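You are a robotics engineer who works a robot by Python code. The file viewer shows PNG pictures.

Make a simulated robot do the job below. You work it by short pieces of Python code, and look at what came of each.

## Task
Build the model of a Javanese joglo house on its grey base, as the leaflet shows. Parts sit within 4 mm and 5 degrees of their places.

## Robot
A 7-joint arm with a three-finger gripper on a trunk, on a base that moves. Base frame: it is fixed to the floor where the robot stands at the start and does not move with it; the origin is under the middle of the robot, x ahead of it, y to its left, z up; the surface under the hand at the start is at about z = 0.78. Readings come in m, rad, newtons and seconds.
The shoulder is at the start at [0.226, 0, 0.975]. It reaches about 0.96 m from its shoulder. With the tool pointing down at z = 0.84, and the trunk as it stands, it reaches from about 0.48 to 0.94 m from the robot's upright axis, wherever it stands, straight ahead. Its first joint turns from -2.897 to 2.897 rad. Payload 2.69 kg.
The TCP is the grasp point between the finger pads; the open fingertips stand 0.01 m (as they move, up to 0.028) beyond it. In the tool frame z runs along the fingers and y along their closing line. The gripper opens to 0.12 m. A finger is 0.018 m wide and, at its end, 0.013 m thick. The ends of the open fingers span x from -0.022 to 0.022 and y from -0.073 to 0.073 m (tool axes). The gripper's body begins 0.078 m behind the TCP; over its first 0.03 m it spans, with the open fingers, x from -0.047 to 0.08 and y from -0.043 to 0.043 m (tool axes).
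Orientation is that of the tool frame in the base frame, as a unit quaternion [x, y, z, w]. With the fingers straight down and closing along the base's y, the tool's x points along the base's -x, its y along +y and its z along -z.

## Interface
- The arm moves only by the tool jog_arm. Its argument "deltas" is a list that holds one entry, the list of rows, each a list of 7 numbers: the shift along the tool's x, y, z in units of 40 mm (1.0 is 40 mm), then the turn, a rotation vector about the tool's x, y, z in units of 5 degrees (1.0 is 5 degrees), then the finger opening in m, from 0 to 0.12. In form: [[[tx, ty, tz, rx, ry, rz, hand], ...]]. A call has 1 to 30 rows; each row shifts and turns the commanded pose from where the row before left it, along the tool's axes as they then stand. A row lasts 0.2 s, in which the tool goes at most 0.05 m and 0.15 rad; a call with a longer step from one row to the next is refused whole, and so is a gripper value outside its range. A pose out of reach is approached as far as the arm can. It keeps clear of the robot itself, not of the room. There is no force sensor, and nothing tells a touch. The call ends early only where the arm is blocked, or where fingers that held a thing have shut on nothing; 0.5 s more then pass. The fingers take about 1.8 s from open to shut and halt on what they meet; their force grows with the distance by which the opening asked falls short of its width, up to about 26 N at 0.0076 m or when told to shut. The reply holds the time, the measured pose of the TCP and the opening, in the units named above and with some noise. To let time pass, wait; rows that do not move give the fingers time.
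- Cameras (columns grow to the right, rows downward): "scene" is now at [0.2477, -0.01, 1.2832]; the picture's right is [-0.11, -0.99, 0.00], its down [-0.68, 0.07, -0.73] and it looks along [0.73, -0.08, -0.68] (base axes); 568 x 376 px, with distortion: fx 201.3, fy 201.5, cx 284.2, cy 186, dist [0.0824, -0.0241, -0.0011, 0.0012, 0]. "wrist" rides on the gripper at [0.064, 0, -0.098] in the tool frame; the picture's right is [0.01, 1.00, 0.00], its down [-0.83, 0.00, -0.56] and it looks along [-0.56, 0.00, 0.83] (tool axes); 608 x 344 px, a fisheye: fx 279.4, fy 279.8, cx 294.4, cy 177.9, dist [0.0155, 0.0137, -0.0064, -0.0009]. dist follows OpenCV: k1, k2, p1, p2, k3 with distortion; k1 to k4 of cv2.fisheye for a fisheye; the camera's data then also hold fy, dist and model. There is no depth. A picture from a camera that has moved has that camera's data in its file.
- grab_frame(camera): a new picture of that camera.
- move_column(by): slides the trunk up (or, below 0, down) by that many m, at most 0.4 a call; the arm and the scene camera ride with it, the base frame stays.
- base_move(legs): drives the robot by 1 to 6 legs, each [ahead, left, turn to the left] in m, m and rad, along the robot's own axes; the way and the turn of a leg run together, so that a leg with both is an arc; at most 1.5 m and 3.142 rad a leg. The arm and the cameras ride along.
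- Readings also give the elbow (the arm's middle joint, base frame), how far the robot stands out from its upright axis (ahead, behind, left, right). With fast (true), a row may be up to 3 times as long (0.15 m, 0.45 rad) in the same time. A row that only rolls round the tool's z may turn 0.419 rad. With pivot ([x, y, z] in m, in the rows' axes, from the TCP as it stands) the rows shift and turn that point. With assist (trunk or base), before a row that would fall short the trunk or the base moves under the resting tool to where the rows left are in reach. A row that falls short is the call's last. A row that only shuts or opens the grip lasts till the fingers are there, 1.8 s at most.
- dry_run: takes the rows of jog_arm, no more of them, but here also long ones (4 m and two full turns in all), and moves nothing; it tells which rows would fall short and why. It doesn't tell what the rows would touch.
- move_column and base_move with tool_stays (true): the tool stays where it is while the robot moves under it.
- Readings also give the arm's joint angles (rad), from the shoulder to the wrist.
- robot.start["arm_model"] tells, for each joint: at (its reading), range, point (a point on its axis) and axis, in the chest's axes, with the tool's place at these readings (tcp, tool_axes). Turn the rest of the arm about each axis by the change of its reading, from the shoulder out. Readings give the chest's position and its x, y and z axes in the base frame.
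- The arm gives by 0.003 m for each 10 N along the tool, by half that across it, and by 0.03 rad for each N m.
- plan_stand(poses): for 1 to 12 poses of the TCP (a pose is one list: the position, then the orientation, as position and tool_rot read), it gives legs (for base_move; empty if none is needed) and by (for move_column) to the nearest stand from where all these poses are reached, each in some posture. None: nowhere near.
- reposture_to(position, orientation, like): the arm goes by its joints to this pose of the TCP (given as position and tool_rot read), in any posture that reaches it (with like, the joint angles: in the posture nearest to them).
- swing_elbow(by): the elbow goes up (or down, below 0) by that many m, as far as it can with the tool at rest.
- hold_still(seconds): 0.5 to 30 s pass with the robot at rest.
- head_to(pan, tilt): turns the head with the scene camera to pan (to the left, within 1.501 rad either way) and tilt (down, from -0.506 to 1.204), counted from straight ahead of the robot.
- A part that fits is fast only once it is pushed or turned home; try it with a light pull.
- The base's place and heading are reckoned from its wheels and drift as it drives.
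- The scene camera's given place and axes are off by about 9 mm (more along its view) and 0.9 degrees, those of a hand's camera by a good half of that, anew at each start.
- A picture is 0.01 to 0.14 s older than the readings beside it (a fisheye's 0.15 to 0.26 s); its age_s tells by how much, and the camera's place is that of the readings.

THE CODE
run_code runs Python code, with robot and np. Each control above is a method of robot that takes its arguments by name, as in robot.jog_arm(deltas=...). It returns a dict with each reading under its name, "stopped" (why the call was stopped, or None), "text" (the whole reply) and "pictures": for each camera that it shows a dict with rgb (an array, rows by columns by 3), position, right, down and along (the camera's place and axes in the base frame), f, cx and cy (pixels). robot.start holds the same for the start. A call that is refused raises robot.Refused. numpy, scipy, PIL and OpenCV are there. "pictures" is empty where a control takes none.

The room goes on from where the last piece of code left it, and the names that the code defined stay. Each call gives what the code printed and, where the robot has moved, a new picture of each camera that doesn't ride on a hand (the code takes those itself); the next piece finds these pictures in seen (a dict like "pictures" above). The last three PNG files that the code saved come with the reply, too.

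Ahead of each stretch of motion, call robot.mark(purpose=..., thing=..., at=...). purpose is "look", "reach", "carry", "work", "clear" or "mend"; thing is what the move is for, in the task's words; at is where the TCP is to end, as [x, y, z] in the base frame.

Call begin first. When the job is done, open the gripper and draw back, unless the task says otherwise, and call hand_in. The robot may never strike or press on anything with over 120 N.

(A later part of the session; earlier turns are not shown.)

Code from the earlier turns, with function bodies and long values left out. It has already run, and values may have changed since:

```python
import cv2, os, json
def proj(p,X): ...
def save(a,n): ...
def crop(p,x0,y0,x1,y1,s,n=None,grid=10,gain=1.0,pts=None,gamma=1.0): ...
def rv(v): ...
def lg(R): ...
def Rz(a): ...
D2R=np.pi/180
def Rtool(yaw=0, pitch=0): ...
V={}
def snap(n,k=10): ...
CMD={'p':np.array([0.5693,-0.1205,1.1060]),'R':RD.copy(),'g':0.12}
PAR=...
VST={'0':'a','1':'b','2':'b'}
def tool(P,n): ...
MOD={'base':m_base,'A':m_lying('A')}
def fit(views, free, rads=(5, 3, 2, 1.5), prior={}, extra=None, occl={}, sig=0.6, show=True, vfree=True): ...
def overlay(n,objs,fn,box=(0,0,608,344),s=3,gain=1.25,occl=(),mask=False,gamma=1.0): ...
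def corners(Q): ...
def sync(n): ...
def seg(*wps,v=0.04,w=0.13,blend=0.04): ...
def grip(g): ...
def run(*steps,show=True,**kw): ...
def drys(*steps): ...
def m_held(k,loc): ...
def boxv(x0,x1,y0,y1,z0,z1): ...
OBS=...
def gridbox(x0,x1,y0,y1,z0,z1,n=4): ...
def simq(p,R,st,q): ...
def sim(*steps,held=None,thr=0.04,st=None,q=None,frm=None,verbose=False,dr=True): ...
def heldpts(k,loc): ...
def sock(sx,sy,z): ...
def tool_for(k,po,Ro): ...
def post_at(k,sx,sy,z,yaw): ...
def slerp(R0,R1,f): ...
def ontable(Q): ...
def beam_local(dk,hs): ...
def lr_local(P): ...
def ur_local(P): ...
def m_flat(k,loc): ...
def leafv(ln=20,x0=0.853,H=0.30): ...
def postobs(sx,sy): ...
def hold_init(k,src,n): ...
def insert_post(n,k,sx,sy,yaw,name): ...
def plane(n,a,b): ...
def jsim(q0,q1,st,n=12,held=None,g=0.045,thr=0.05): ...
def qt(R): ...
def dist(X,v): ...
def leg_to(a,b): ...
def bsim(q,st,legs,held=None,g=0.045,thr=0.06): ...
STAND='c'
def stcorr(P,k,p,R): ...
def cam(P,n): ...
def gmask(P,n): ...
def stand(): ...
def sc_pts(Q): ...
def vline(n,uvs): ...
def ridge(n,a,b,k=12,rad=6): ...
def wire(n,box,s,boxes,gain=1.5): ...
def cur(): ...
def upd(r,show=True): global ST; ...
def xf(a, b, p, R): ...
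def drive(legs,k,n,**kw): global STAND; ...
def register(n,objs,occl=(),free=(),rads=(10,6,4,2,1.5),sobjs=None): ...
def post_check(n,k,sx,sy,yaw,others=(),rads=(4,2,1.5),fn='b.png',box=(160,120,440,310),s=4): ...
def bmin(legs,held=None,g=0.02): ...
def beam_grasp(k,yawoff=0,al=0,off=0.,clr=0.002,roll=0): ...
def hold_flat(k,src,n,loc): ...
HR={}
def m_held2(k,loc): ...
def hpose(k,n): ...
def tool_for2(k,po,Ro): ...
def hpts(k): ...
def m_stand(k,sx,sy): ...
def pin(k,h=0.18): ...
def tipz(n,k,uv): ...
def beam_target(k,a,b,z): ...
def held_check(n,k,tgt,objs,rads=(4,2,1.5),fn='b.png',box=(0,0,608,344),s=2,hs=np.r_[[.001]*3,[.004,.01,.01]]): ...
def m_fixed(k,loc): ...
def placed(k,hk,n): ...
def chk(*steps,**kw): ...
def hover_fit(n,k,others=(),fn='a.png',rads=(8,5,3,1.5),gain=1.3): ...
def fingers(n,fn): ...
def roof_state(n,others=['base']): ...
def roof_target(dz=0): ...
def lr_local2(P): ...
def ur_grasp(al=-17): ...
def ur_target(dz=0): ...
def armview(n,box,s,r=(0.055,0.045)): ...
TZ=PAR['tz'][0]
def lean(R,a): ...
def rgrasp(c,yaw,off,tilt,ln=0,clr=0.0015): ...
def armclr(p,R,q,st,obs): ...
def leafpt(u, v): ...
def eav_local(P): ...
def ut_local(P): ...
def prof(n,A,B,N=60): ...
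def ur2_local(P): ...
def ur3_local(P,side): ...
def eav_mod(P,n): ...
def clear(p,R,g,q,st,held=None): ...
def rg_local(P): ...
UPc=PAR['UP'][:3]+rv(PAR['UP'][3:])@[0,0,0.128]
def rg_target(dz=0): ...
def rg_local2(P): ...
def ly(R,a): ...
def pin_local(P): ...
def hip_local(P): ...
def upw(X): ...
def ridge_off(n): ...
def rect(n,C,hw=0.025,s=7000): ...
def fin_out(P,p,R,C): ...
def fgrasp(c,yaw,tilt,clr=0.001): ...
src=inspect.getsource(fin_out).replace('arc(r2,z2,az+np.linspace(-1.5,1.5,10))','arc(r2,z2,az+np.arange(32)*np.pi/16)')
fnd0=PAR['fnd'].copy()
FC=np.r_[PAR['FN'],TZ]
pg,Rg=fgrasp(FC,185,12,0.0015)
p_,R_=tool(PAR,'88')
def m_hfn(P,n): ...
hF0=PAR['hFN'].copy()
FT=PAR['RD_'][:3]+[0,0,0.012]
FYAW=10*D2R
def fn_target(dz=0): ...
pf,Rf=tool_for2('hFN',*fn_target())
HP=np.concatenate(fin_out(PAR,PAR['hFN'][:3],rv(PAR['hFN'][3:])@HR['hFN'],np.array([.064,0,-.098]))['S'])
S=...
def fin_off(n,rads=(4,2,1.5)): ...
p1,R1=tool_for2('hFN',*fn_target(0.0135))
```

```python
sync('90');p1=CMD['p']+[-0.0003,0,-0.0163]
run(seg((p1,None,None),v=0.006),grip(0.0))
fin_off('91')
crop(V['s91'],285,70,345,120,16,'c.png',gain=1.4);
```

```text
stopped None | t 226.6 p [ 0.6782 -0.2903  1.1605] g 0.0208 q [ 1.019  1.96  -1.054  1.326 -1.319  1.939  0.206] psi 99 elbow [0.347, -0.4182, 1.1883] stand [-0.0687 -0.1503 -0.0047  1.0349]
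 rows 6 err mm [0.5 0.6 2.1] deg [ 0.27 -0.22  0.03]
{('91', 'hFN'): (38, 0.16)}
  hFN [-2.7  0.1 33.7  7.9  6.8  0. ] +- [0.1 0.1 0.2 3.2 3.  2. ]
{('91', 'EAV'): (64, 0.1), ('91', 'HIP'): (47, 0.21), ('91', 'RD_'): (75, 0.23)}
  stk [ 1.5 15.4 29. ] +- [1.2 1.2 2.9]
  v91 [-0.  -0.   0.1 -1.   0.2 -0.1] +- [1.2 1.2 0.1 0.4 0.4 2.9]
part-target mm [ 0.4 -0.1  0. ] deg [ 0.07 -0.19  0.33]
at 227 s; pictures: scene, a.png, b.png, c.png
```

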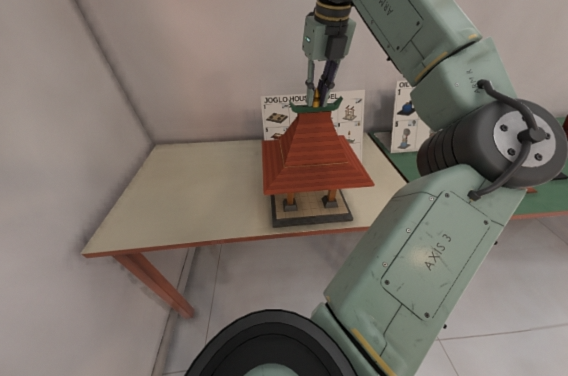

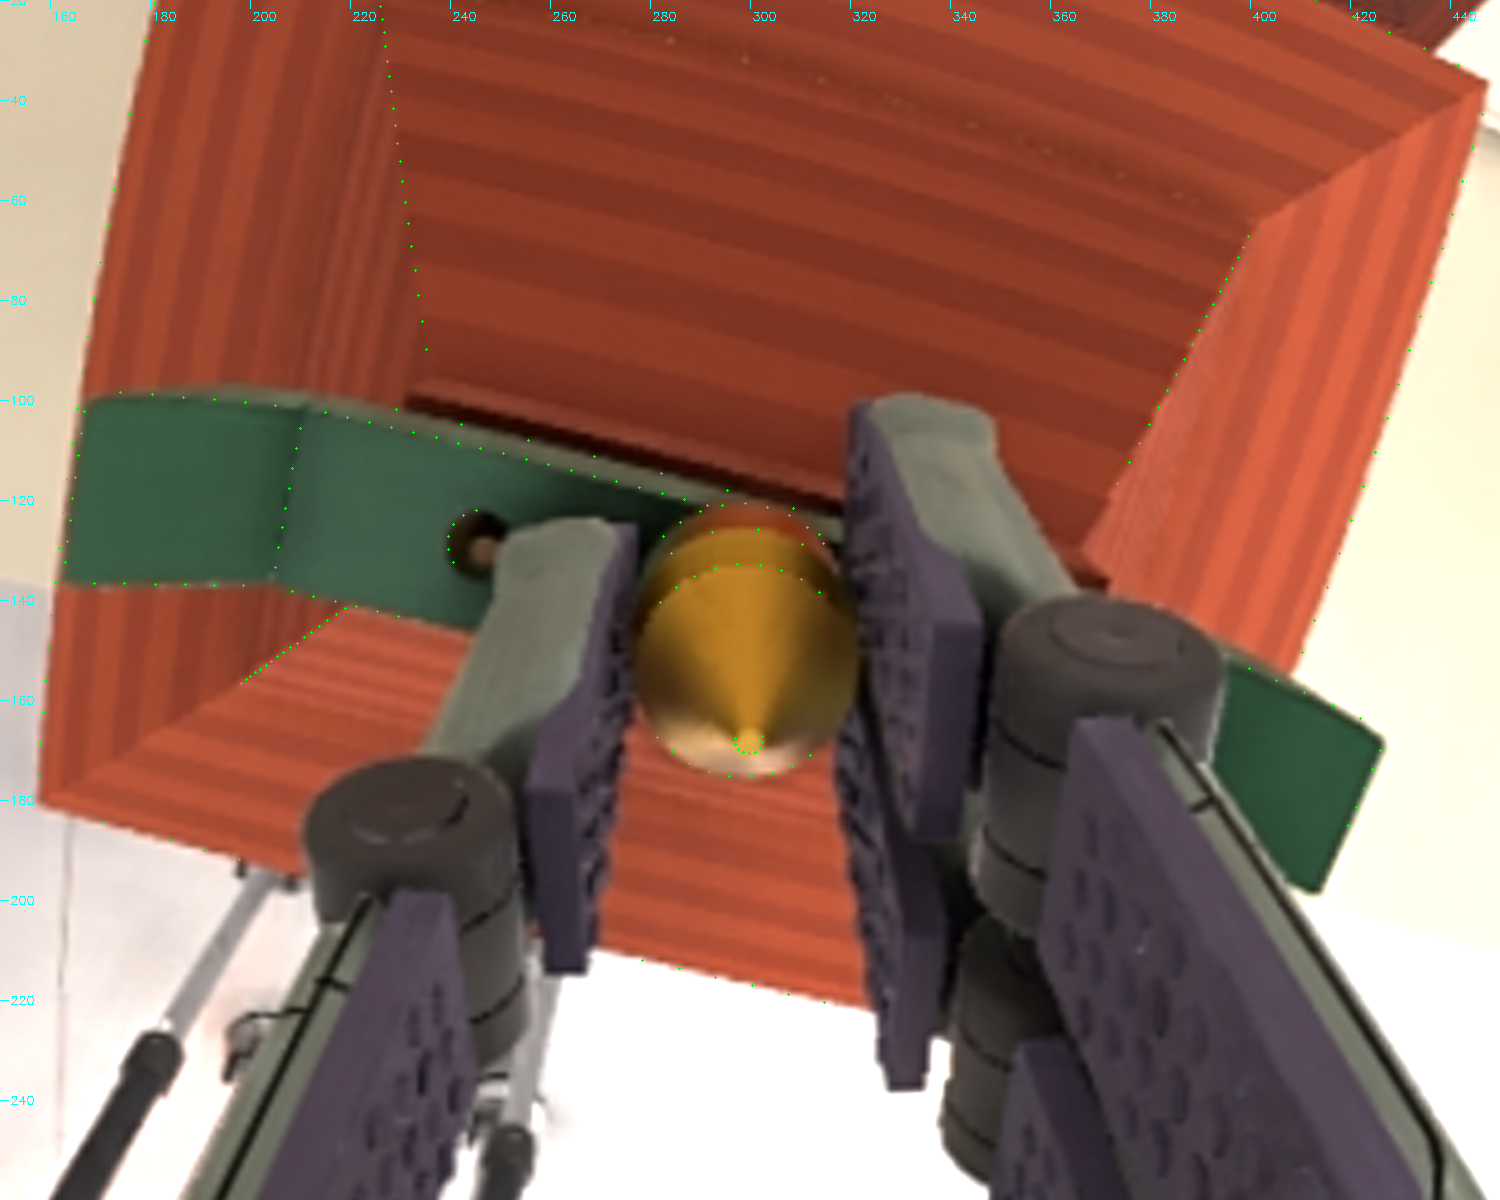

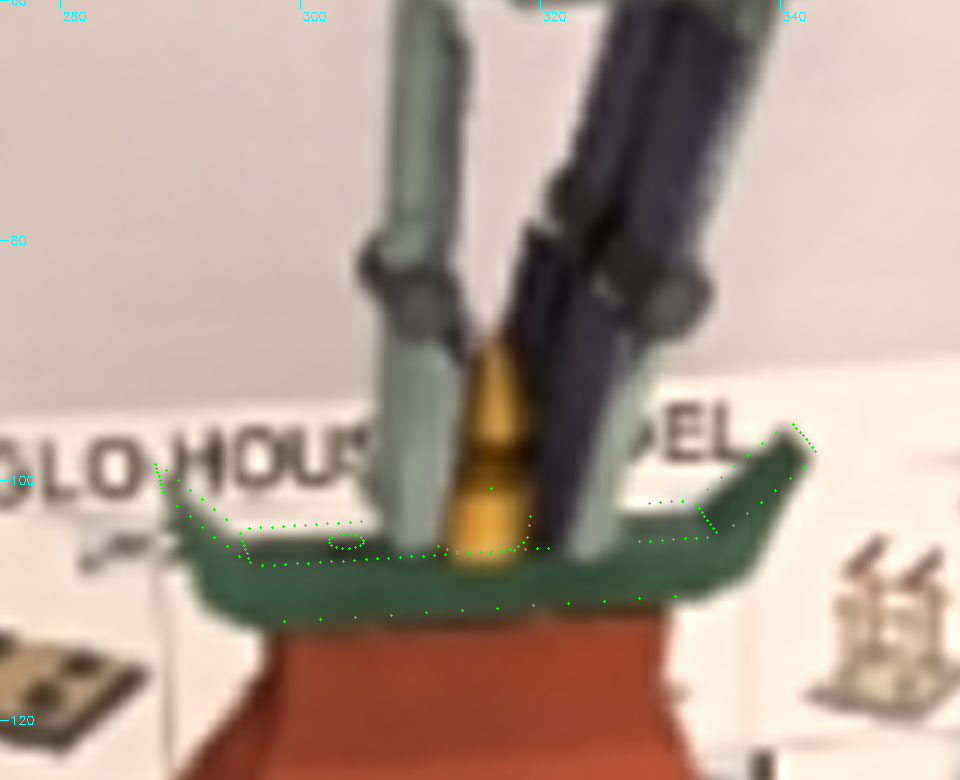

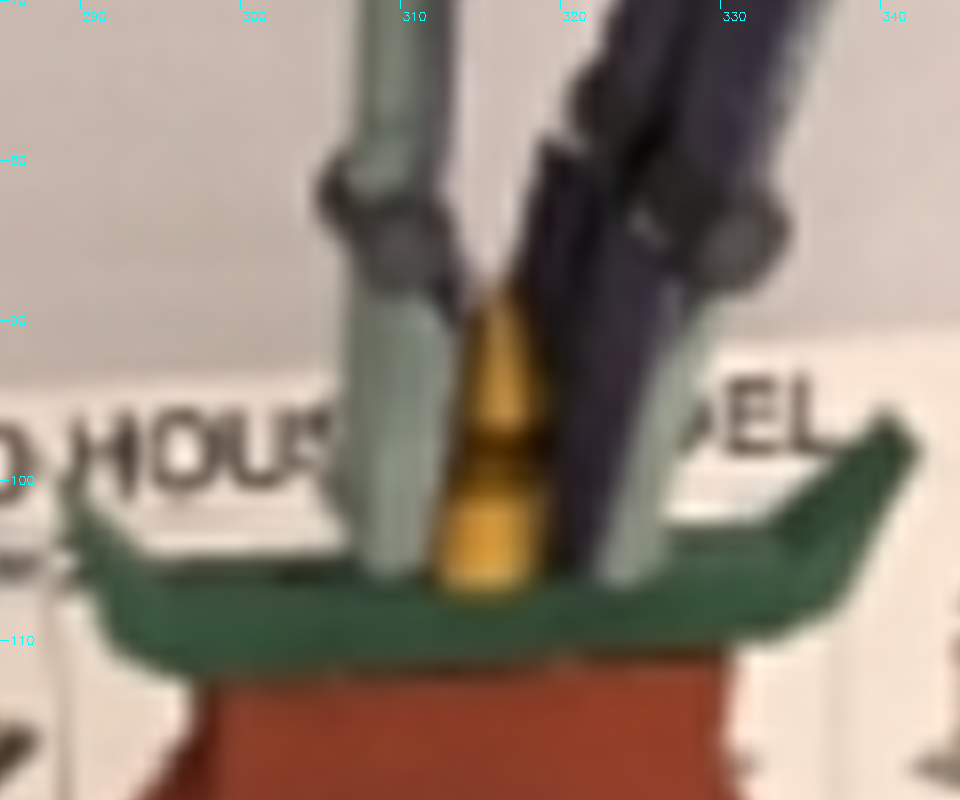

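```python
OBS['fin']=np.concatenate(fin_out(PAR,FT,np.eye(3),FT+[.1,0,.1])['S'])
p0=CMD['p'].copy();bk=np.array([-0.966,-0.259,0]);pe=np.array([0.555,-0.324,1.23])
S=[seg((p0+[0,0,0.001],None,0.0)),grip(0.046),seg((p0+bk*0.012+[0,0,.024],Rtool(195,-15),None),(p0+bk*0.05+[0,0,.045],Rtool(195,-25),0.05),(pe,Rtool(195,-42),0.08),v=0.028,blend=0.02)][1:]
chk(*S,thr=0.02)
robot.mark(purpose='clear',thing='finial',at=pe.tolist())
run(*S)
snap('92');VST['92']=STAND
crop(V['92'],0,0,608,344,2.4,'a.png',grid=0,gain=1.2);crop(V['s92'],60,50,568,300,3,'b.png',grid=0,gain=1.3);
```

```text
rows 8 end q [ 1.45  1.74 -0.6   1.84 -1.29  1.72  0.32] psi 123 margin (np.float64(0.08), 1)
   ('fing', 'fin') [(1, 12), (2, 16)]
   ('fing', 'RGb') [(1, 9)]
   ('fing', 'RGh0') [(1, 13)]
   ('fing', 'RGh1') [(1, 20)]
   ('fing', 'RGp') [(1, 19)]
(9, 'every row is in reach')
stopped None | t 229.5 p [ 0.5542 -0.3231  1.2268] g 0.0804 q [ 1.482  1.752 -0.613  1.848 -1.272  1.693  0.312] psi 121 elbow [0.1994, -0.4986, 1.1265] stand [-0.0688 -0.1504 -0.0054  1.0343]
 rows 9 err mm [-0.8  0.9 -3.2] deg [-0.01 -0.28 -0.06]
at 230 s; pictures: scene, a.png, b.png
```

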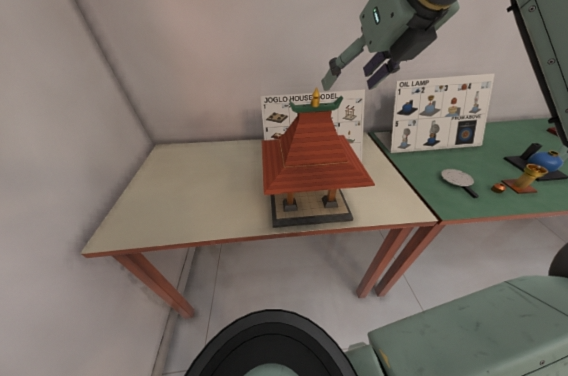

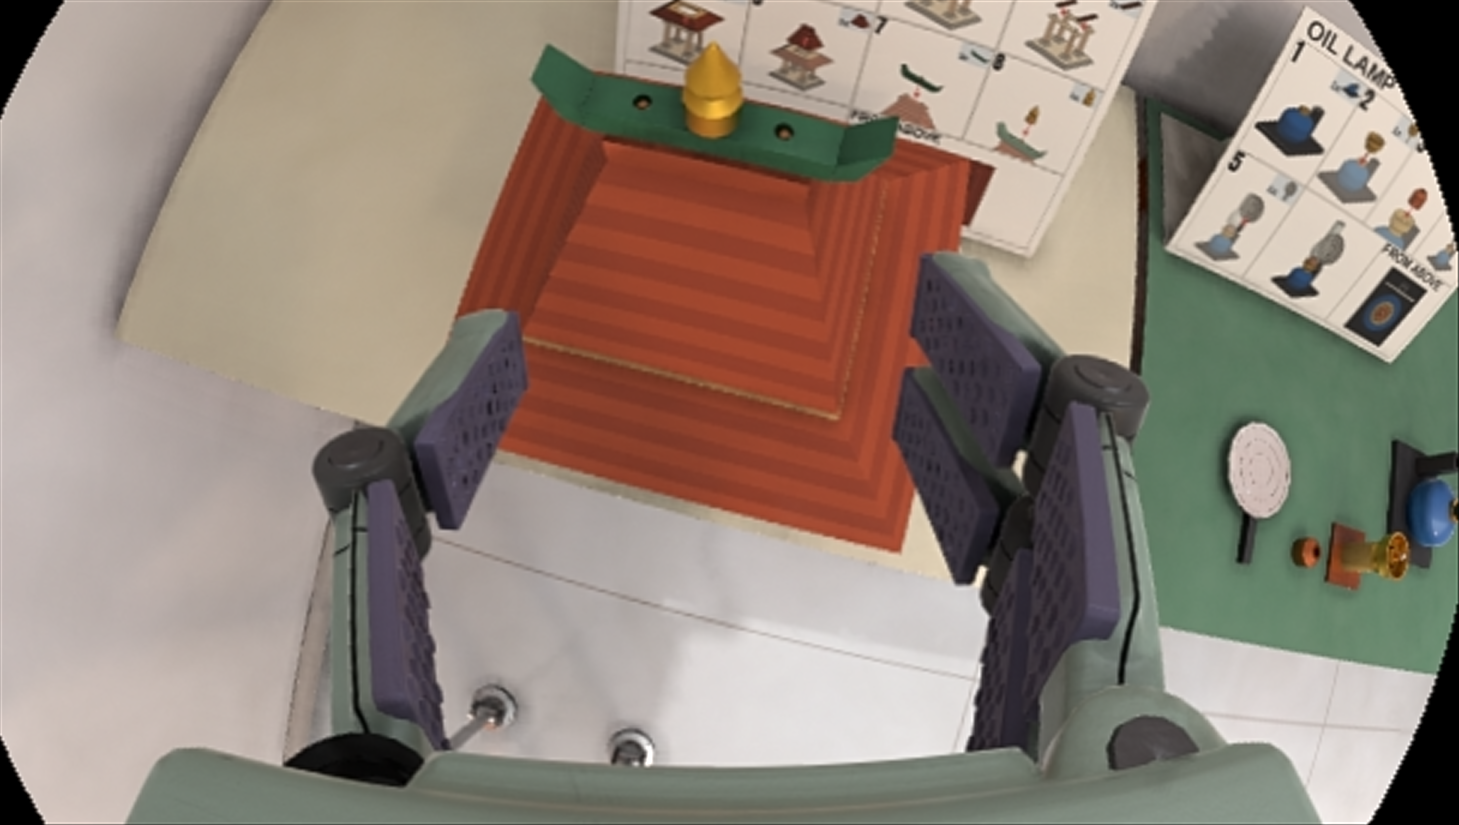

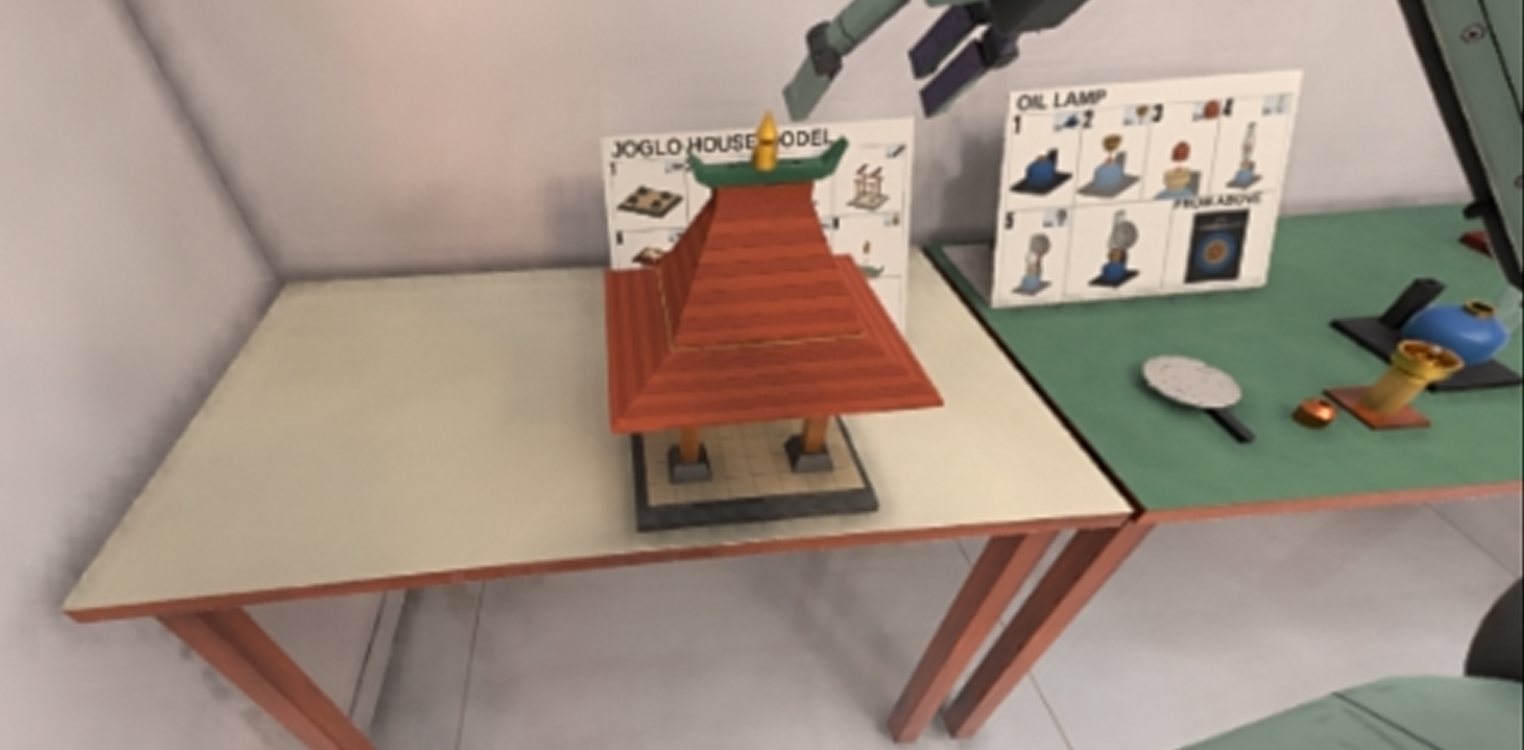

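```python
PAR['FP']=np.r_[FT,0,0,0];MOD['FP']=lambda P,n: fin_out(P,P['FP'][:3],rv(P['FP'][3:]),cam(PAR,n)['position'])
fit({'92':['EAV','UP','RD_']},[],rads=(8,5,3,2,1.5),sig=0.3,occl={'92':['FP']})
fit({'92':['EAV','UP','RD_','FP']},['FP','RD_'],rads=(2,1.5,1.2),sig=0.3,prior={'FP':(np.r_[FT,0,0,0],np.r_[[.002]*3,.05,.05,.001]),'RD_':(PAR['RD_'].copy(),np.r_[[.002]*3,[.02]*3])})
for k in['RF','UP','RD_','FP']: print(k,'xy from base centre mm',((PAR[k][:2]-PAR['base'][:2])*1000).round(1),'z',PAR[k][2].round(4),'deg',(PAR[k][3:]/D2R).round(1))
print('ridge gap',(PAR['RD_'][2]-UPc[2])*1000,'finial gap',(PAR['FP'][2]-PAR['RD_'][2]-.012)*1000)
crop(V['92'],210,5,390,100,8,'a.png',grid=0,gain=1.3)
c=cam(PAR,'73');uu,vv=np.meshgrid(np.linspace(0,1,1400),np.linspace(0.36,1,640));u=proj(c,leafpt(uu,vv).reshape(-1,3)).reshape(640,1400,2).astype(np.float32)
save(np.clip(cv2.remap(c['rgb'].astype(np.float32),u[...,0],u[...,1],cv2.INTER_CUBIC)*1.1,0,255).astype(np.uint8),'b.png')
```

```text
{('92', 'EAV'): (72, 0.1), ('92', 'UP'): (62, 0.22), ('92', 'RD_'): (154, 0.34)}
  v92 [-0.4 -0.1  1.3  2.8  4.  -6.8] +- [0.1 0.1 0.1 0.5 0.5 0.6]
{('92', 'EAV'): (70, 0.08), ('92', 'UP'): (62, 0.13), ('92', 'RD_'): (141, 0.29), ('92', 'FP'): (57, 0.13)}
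  FP [ 683.3 -289.9 1123.7  -10.3   45.7   -0. ] +- [ 0.5  0.2  0.8  6.7 11.1  1. ]
  RD_ [ 682.6 -290.2 1115.7  -14.1  -74.3  -11.4] +- [0.3 0.2 0.4 9.4 6.8 6.1]
  v92 [-0.2  0.2  1.6  1.6  4.8 -6.5] +- [0.2 0.2 0.2 0.6 0.6 0.8]
RF xy from base centre mm [-0.6 -0.1] z 0.9525 deg [ 0.  -0.1  0.2]
UP xy from base centre mm [-0.3 -0.2] z 0.9865 deg [0.  0.  0.2]
RD_ xy from base centre mm [ 1.4 -0. ] z 1.1157 deg [-0.8 -4.3 -0.7]
FP xy from base centre mm [2.2 0.3] z 1.1237 deg [-0.6  2.6 -0. ]
ridge gap 1.1910378968167379 finial gap -4.000896590894854
at 230 s; pictures: a.png, b.png
```

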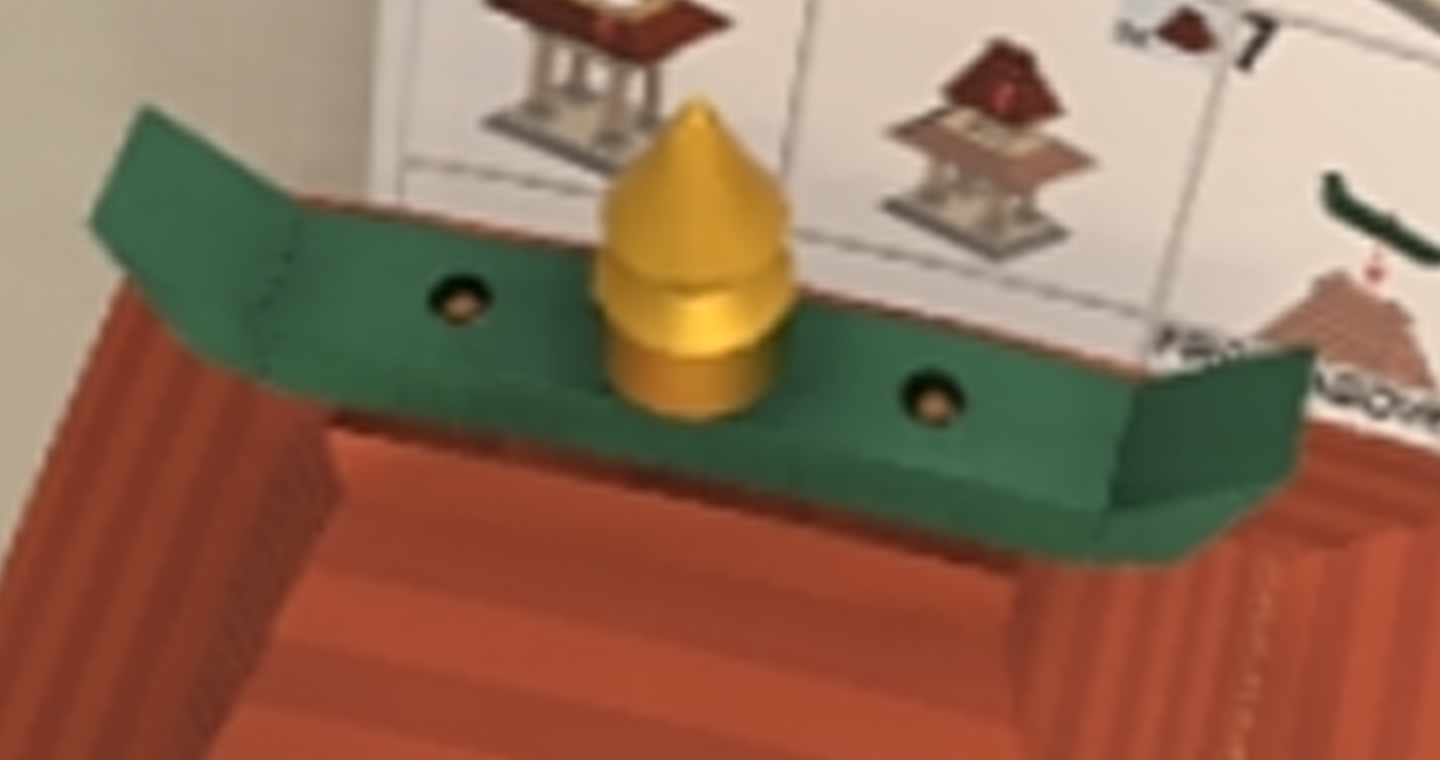

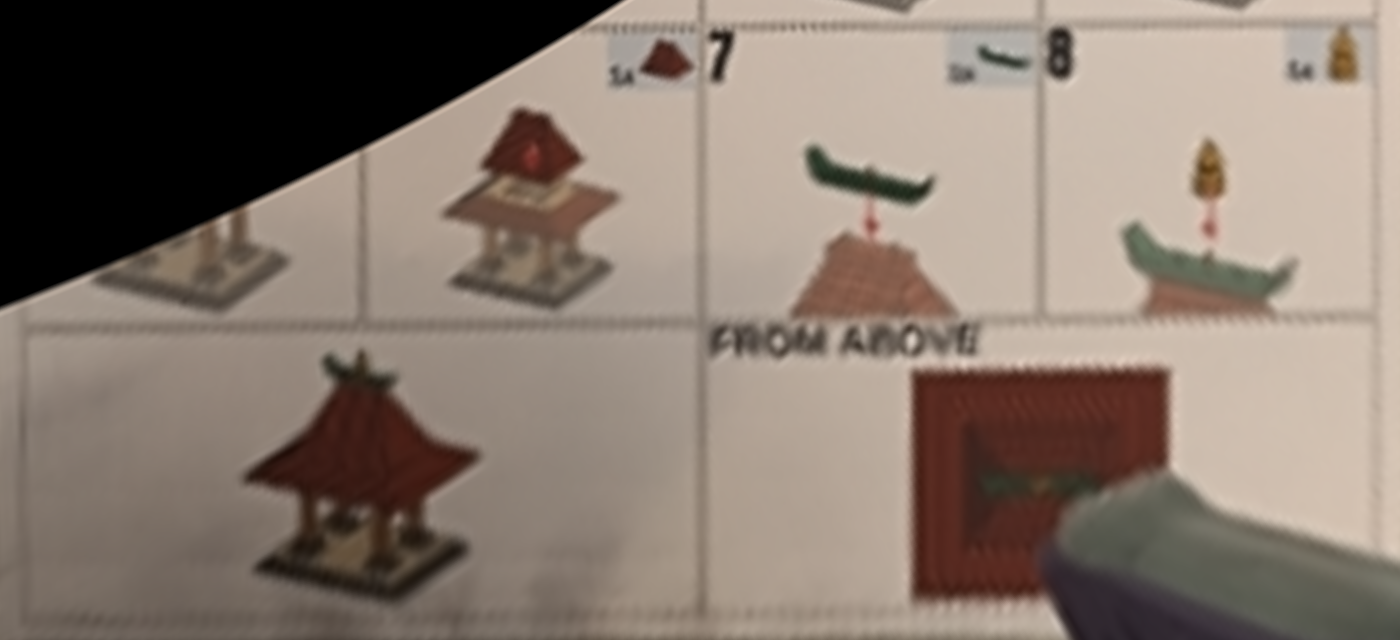

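```python
PAR['FP']=np.r_[FT,0,0,0];PAR['RD_']=np.r_[FT-[0,0,.012],0,0,-.002];r0=PAR['RD_'].copy()
fit({'92':['EAV','UP','RD_','FP']},[],rads=(1.5,1.0),sig=0.3)
overlay('92',['UP','RD_','FP'],'a.png',box=(210,5,390,100),s=8,gain=1.3)
fit({'84':['EAV','UP','RD_'],'89':['EAV','HIP','RD_'],'91':['EAV','HIP','RD_'],'92':['EAV','UP','RD_','FP']},['FP','RD_'],rads=(1.0,0.8),sig=0.3,occl={'89':['hFN'],'91':['hFN']},prior={'FP':(np.r_[FT,0,0,0],np.r_[.002,.002,.0002,.05,.05,.001]),'RD_':(r0,np.r_[[.002]*3,[.03]*3])})
for k in['RD_','FP']: print(k,'xy from base centre mm',((PAR[k][:2]-PAR['base'][:2])*1000).round(1),'z',PAR[k][2].round(4),'deg',(PAR[k][3:]/D2R).round(1))
```

```text
{('92', 'EAV'): (72, 0.09), ('92', 'UP'): (59, 0.24), ('92', 'RD_'): (137, 0.34), ('92', 'FP'): (69, 0.35)}
  v92 [-0.6 -0.   1.3  2.3  3.1 -6.7] +- [0.1 0.1 0.1 0.4 0.4 0.6]
{('84', 'EAV'): (62, 0.1), ('84', 'UP'): (84, 0.16), ('84', 'RD_'): (148, 0.2), ('89', 'EAV'): (64, 0.08), ('89', 'HIP'): (39, 0.15), ('89', 'RD_'): (78, 0.17), ('91', 'EAV'): (64, 0.08), ('91', 'HIP'): (38, 0.18), ('91', 'RD_'): (65, 0.16), ('92', 'EAV'): (72, 0.09), ('92', 'UP'): (57, 0.14), ('92', 'RD_'): (117, 0.25), ('92', 'FP'): (51, 0.18)}
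  FP [ 681.9 -290.4 1126.4   -3.1   19.8    0. ] +- [0.3 0.2 0.2 6.  9.4 1. ]
  RD_ [ 681.4 -290.4 1114.9   -3.6   -4.8   -2.1] +- [0.1 0.  0.1 1.6 2.7 0.6]
  v84 [-2.4 -1.  -0.2 -0.9 -2.6  1.3] +- [0.1 0.1 0.1 0.5 0.4 0.5]
  v89 [-0.8 -0.1  0.4  5.4  1.8  0.8] +- [0.1 0.1 0.1 0.4 0.5 0.5]
  v91 [-0.2  0.2  0.3 -1.7 -0.6  0.3] +- [0.1 0.1 0.1 0.4 0.5 0.5]
  v92 [-0.3 -0.   1.7  1.9  4.4 -6.3] +- [0.1 0.1 0.1 0.5 0.5 0.7]
RD_ xy from base centre mm [ 0.2 -0.1] z 1.1149 deg [-0.2 -0.3 -0.1]
FP xy from base centre mm [ 0.8 -0.1] z 1.1264 deg [-0.2  1.1  0. ]
at 230 s; pictures: a.png
```

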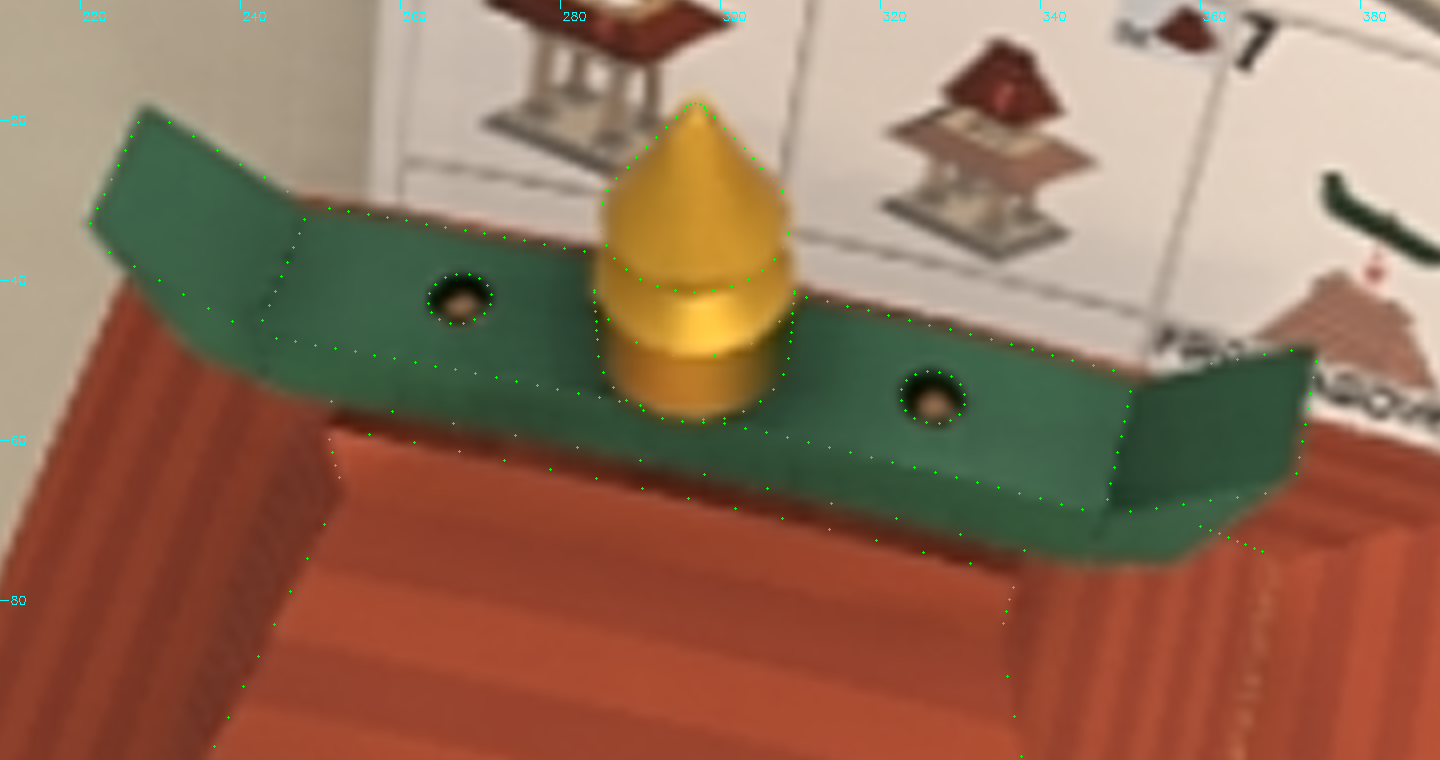

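Request:
hand_in()

```text
Handed in.
```

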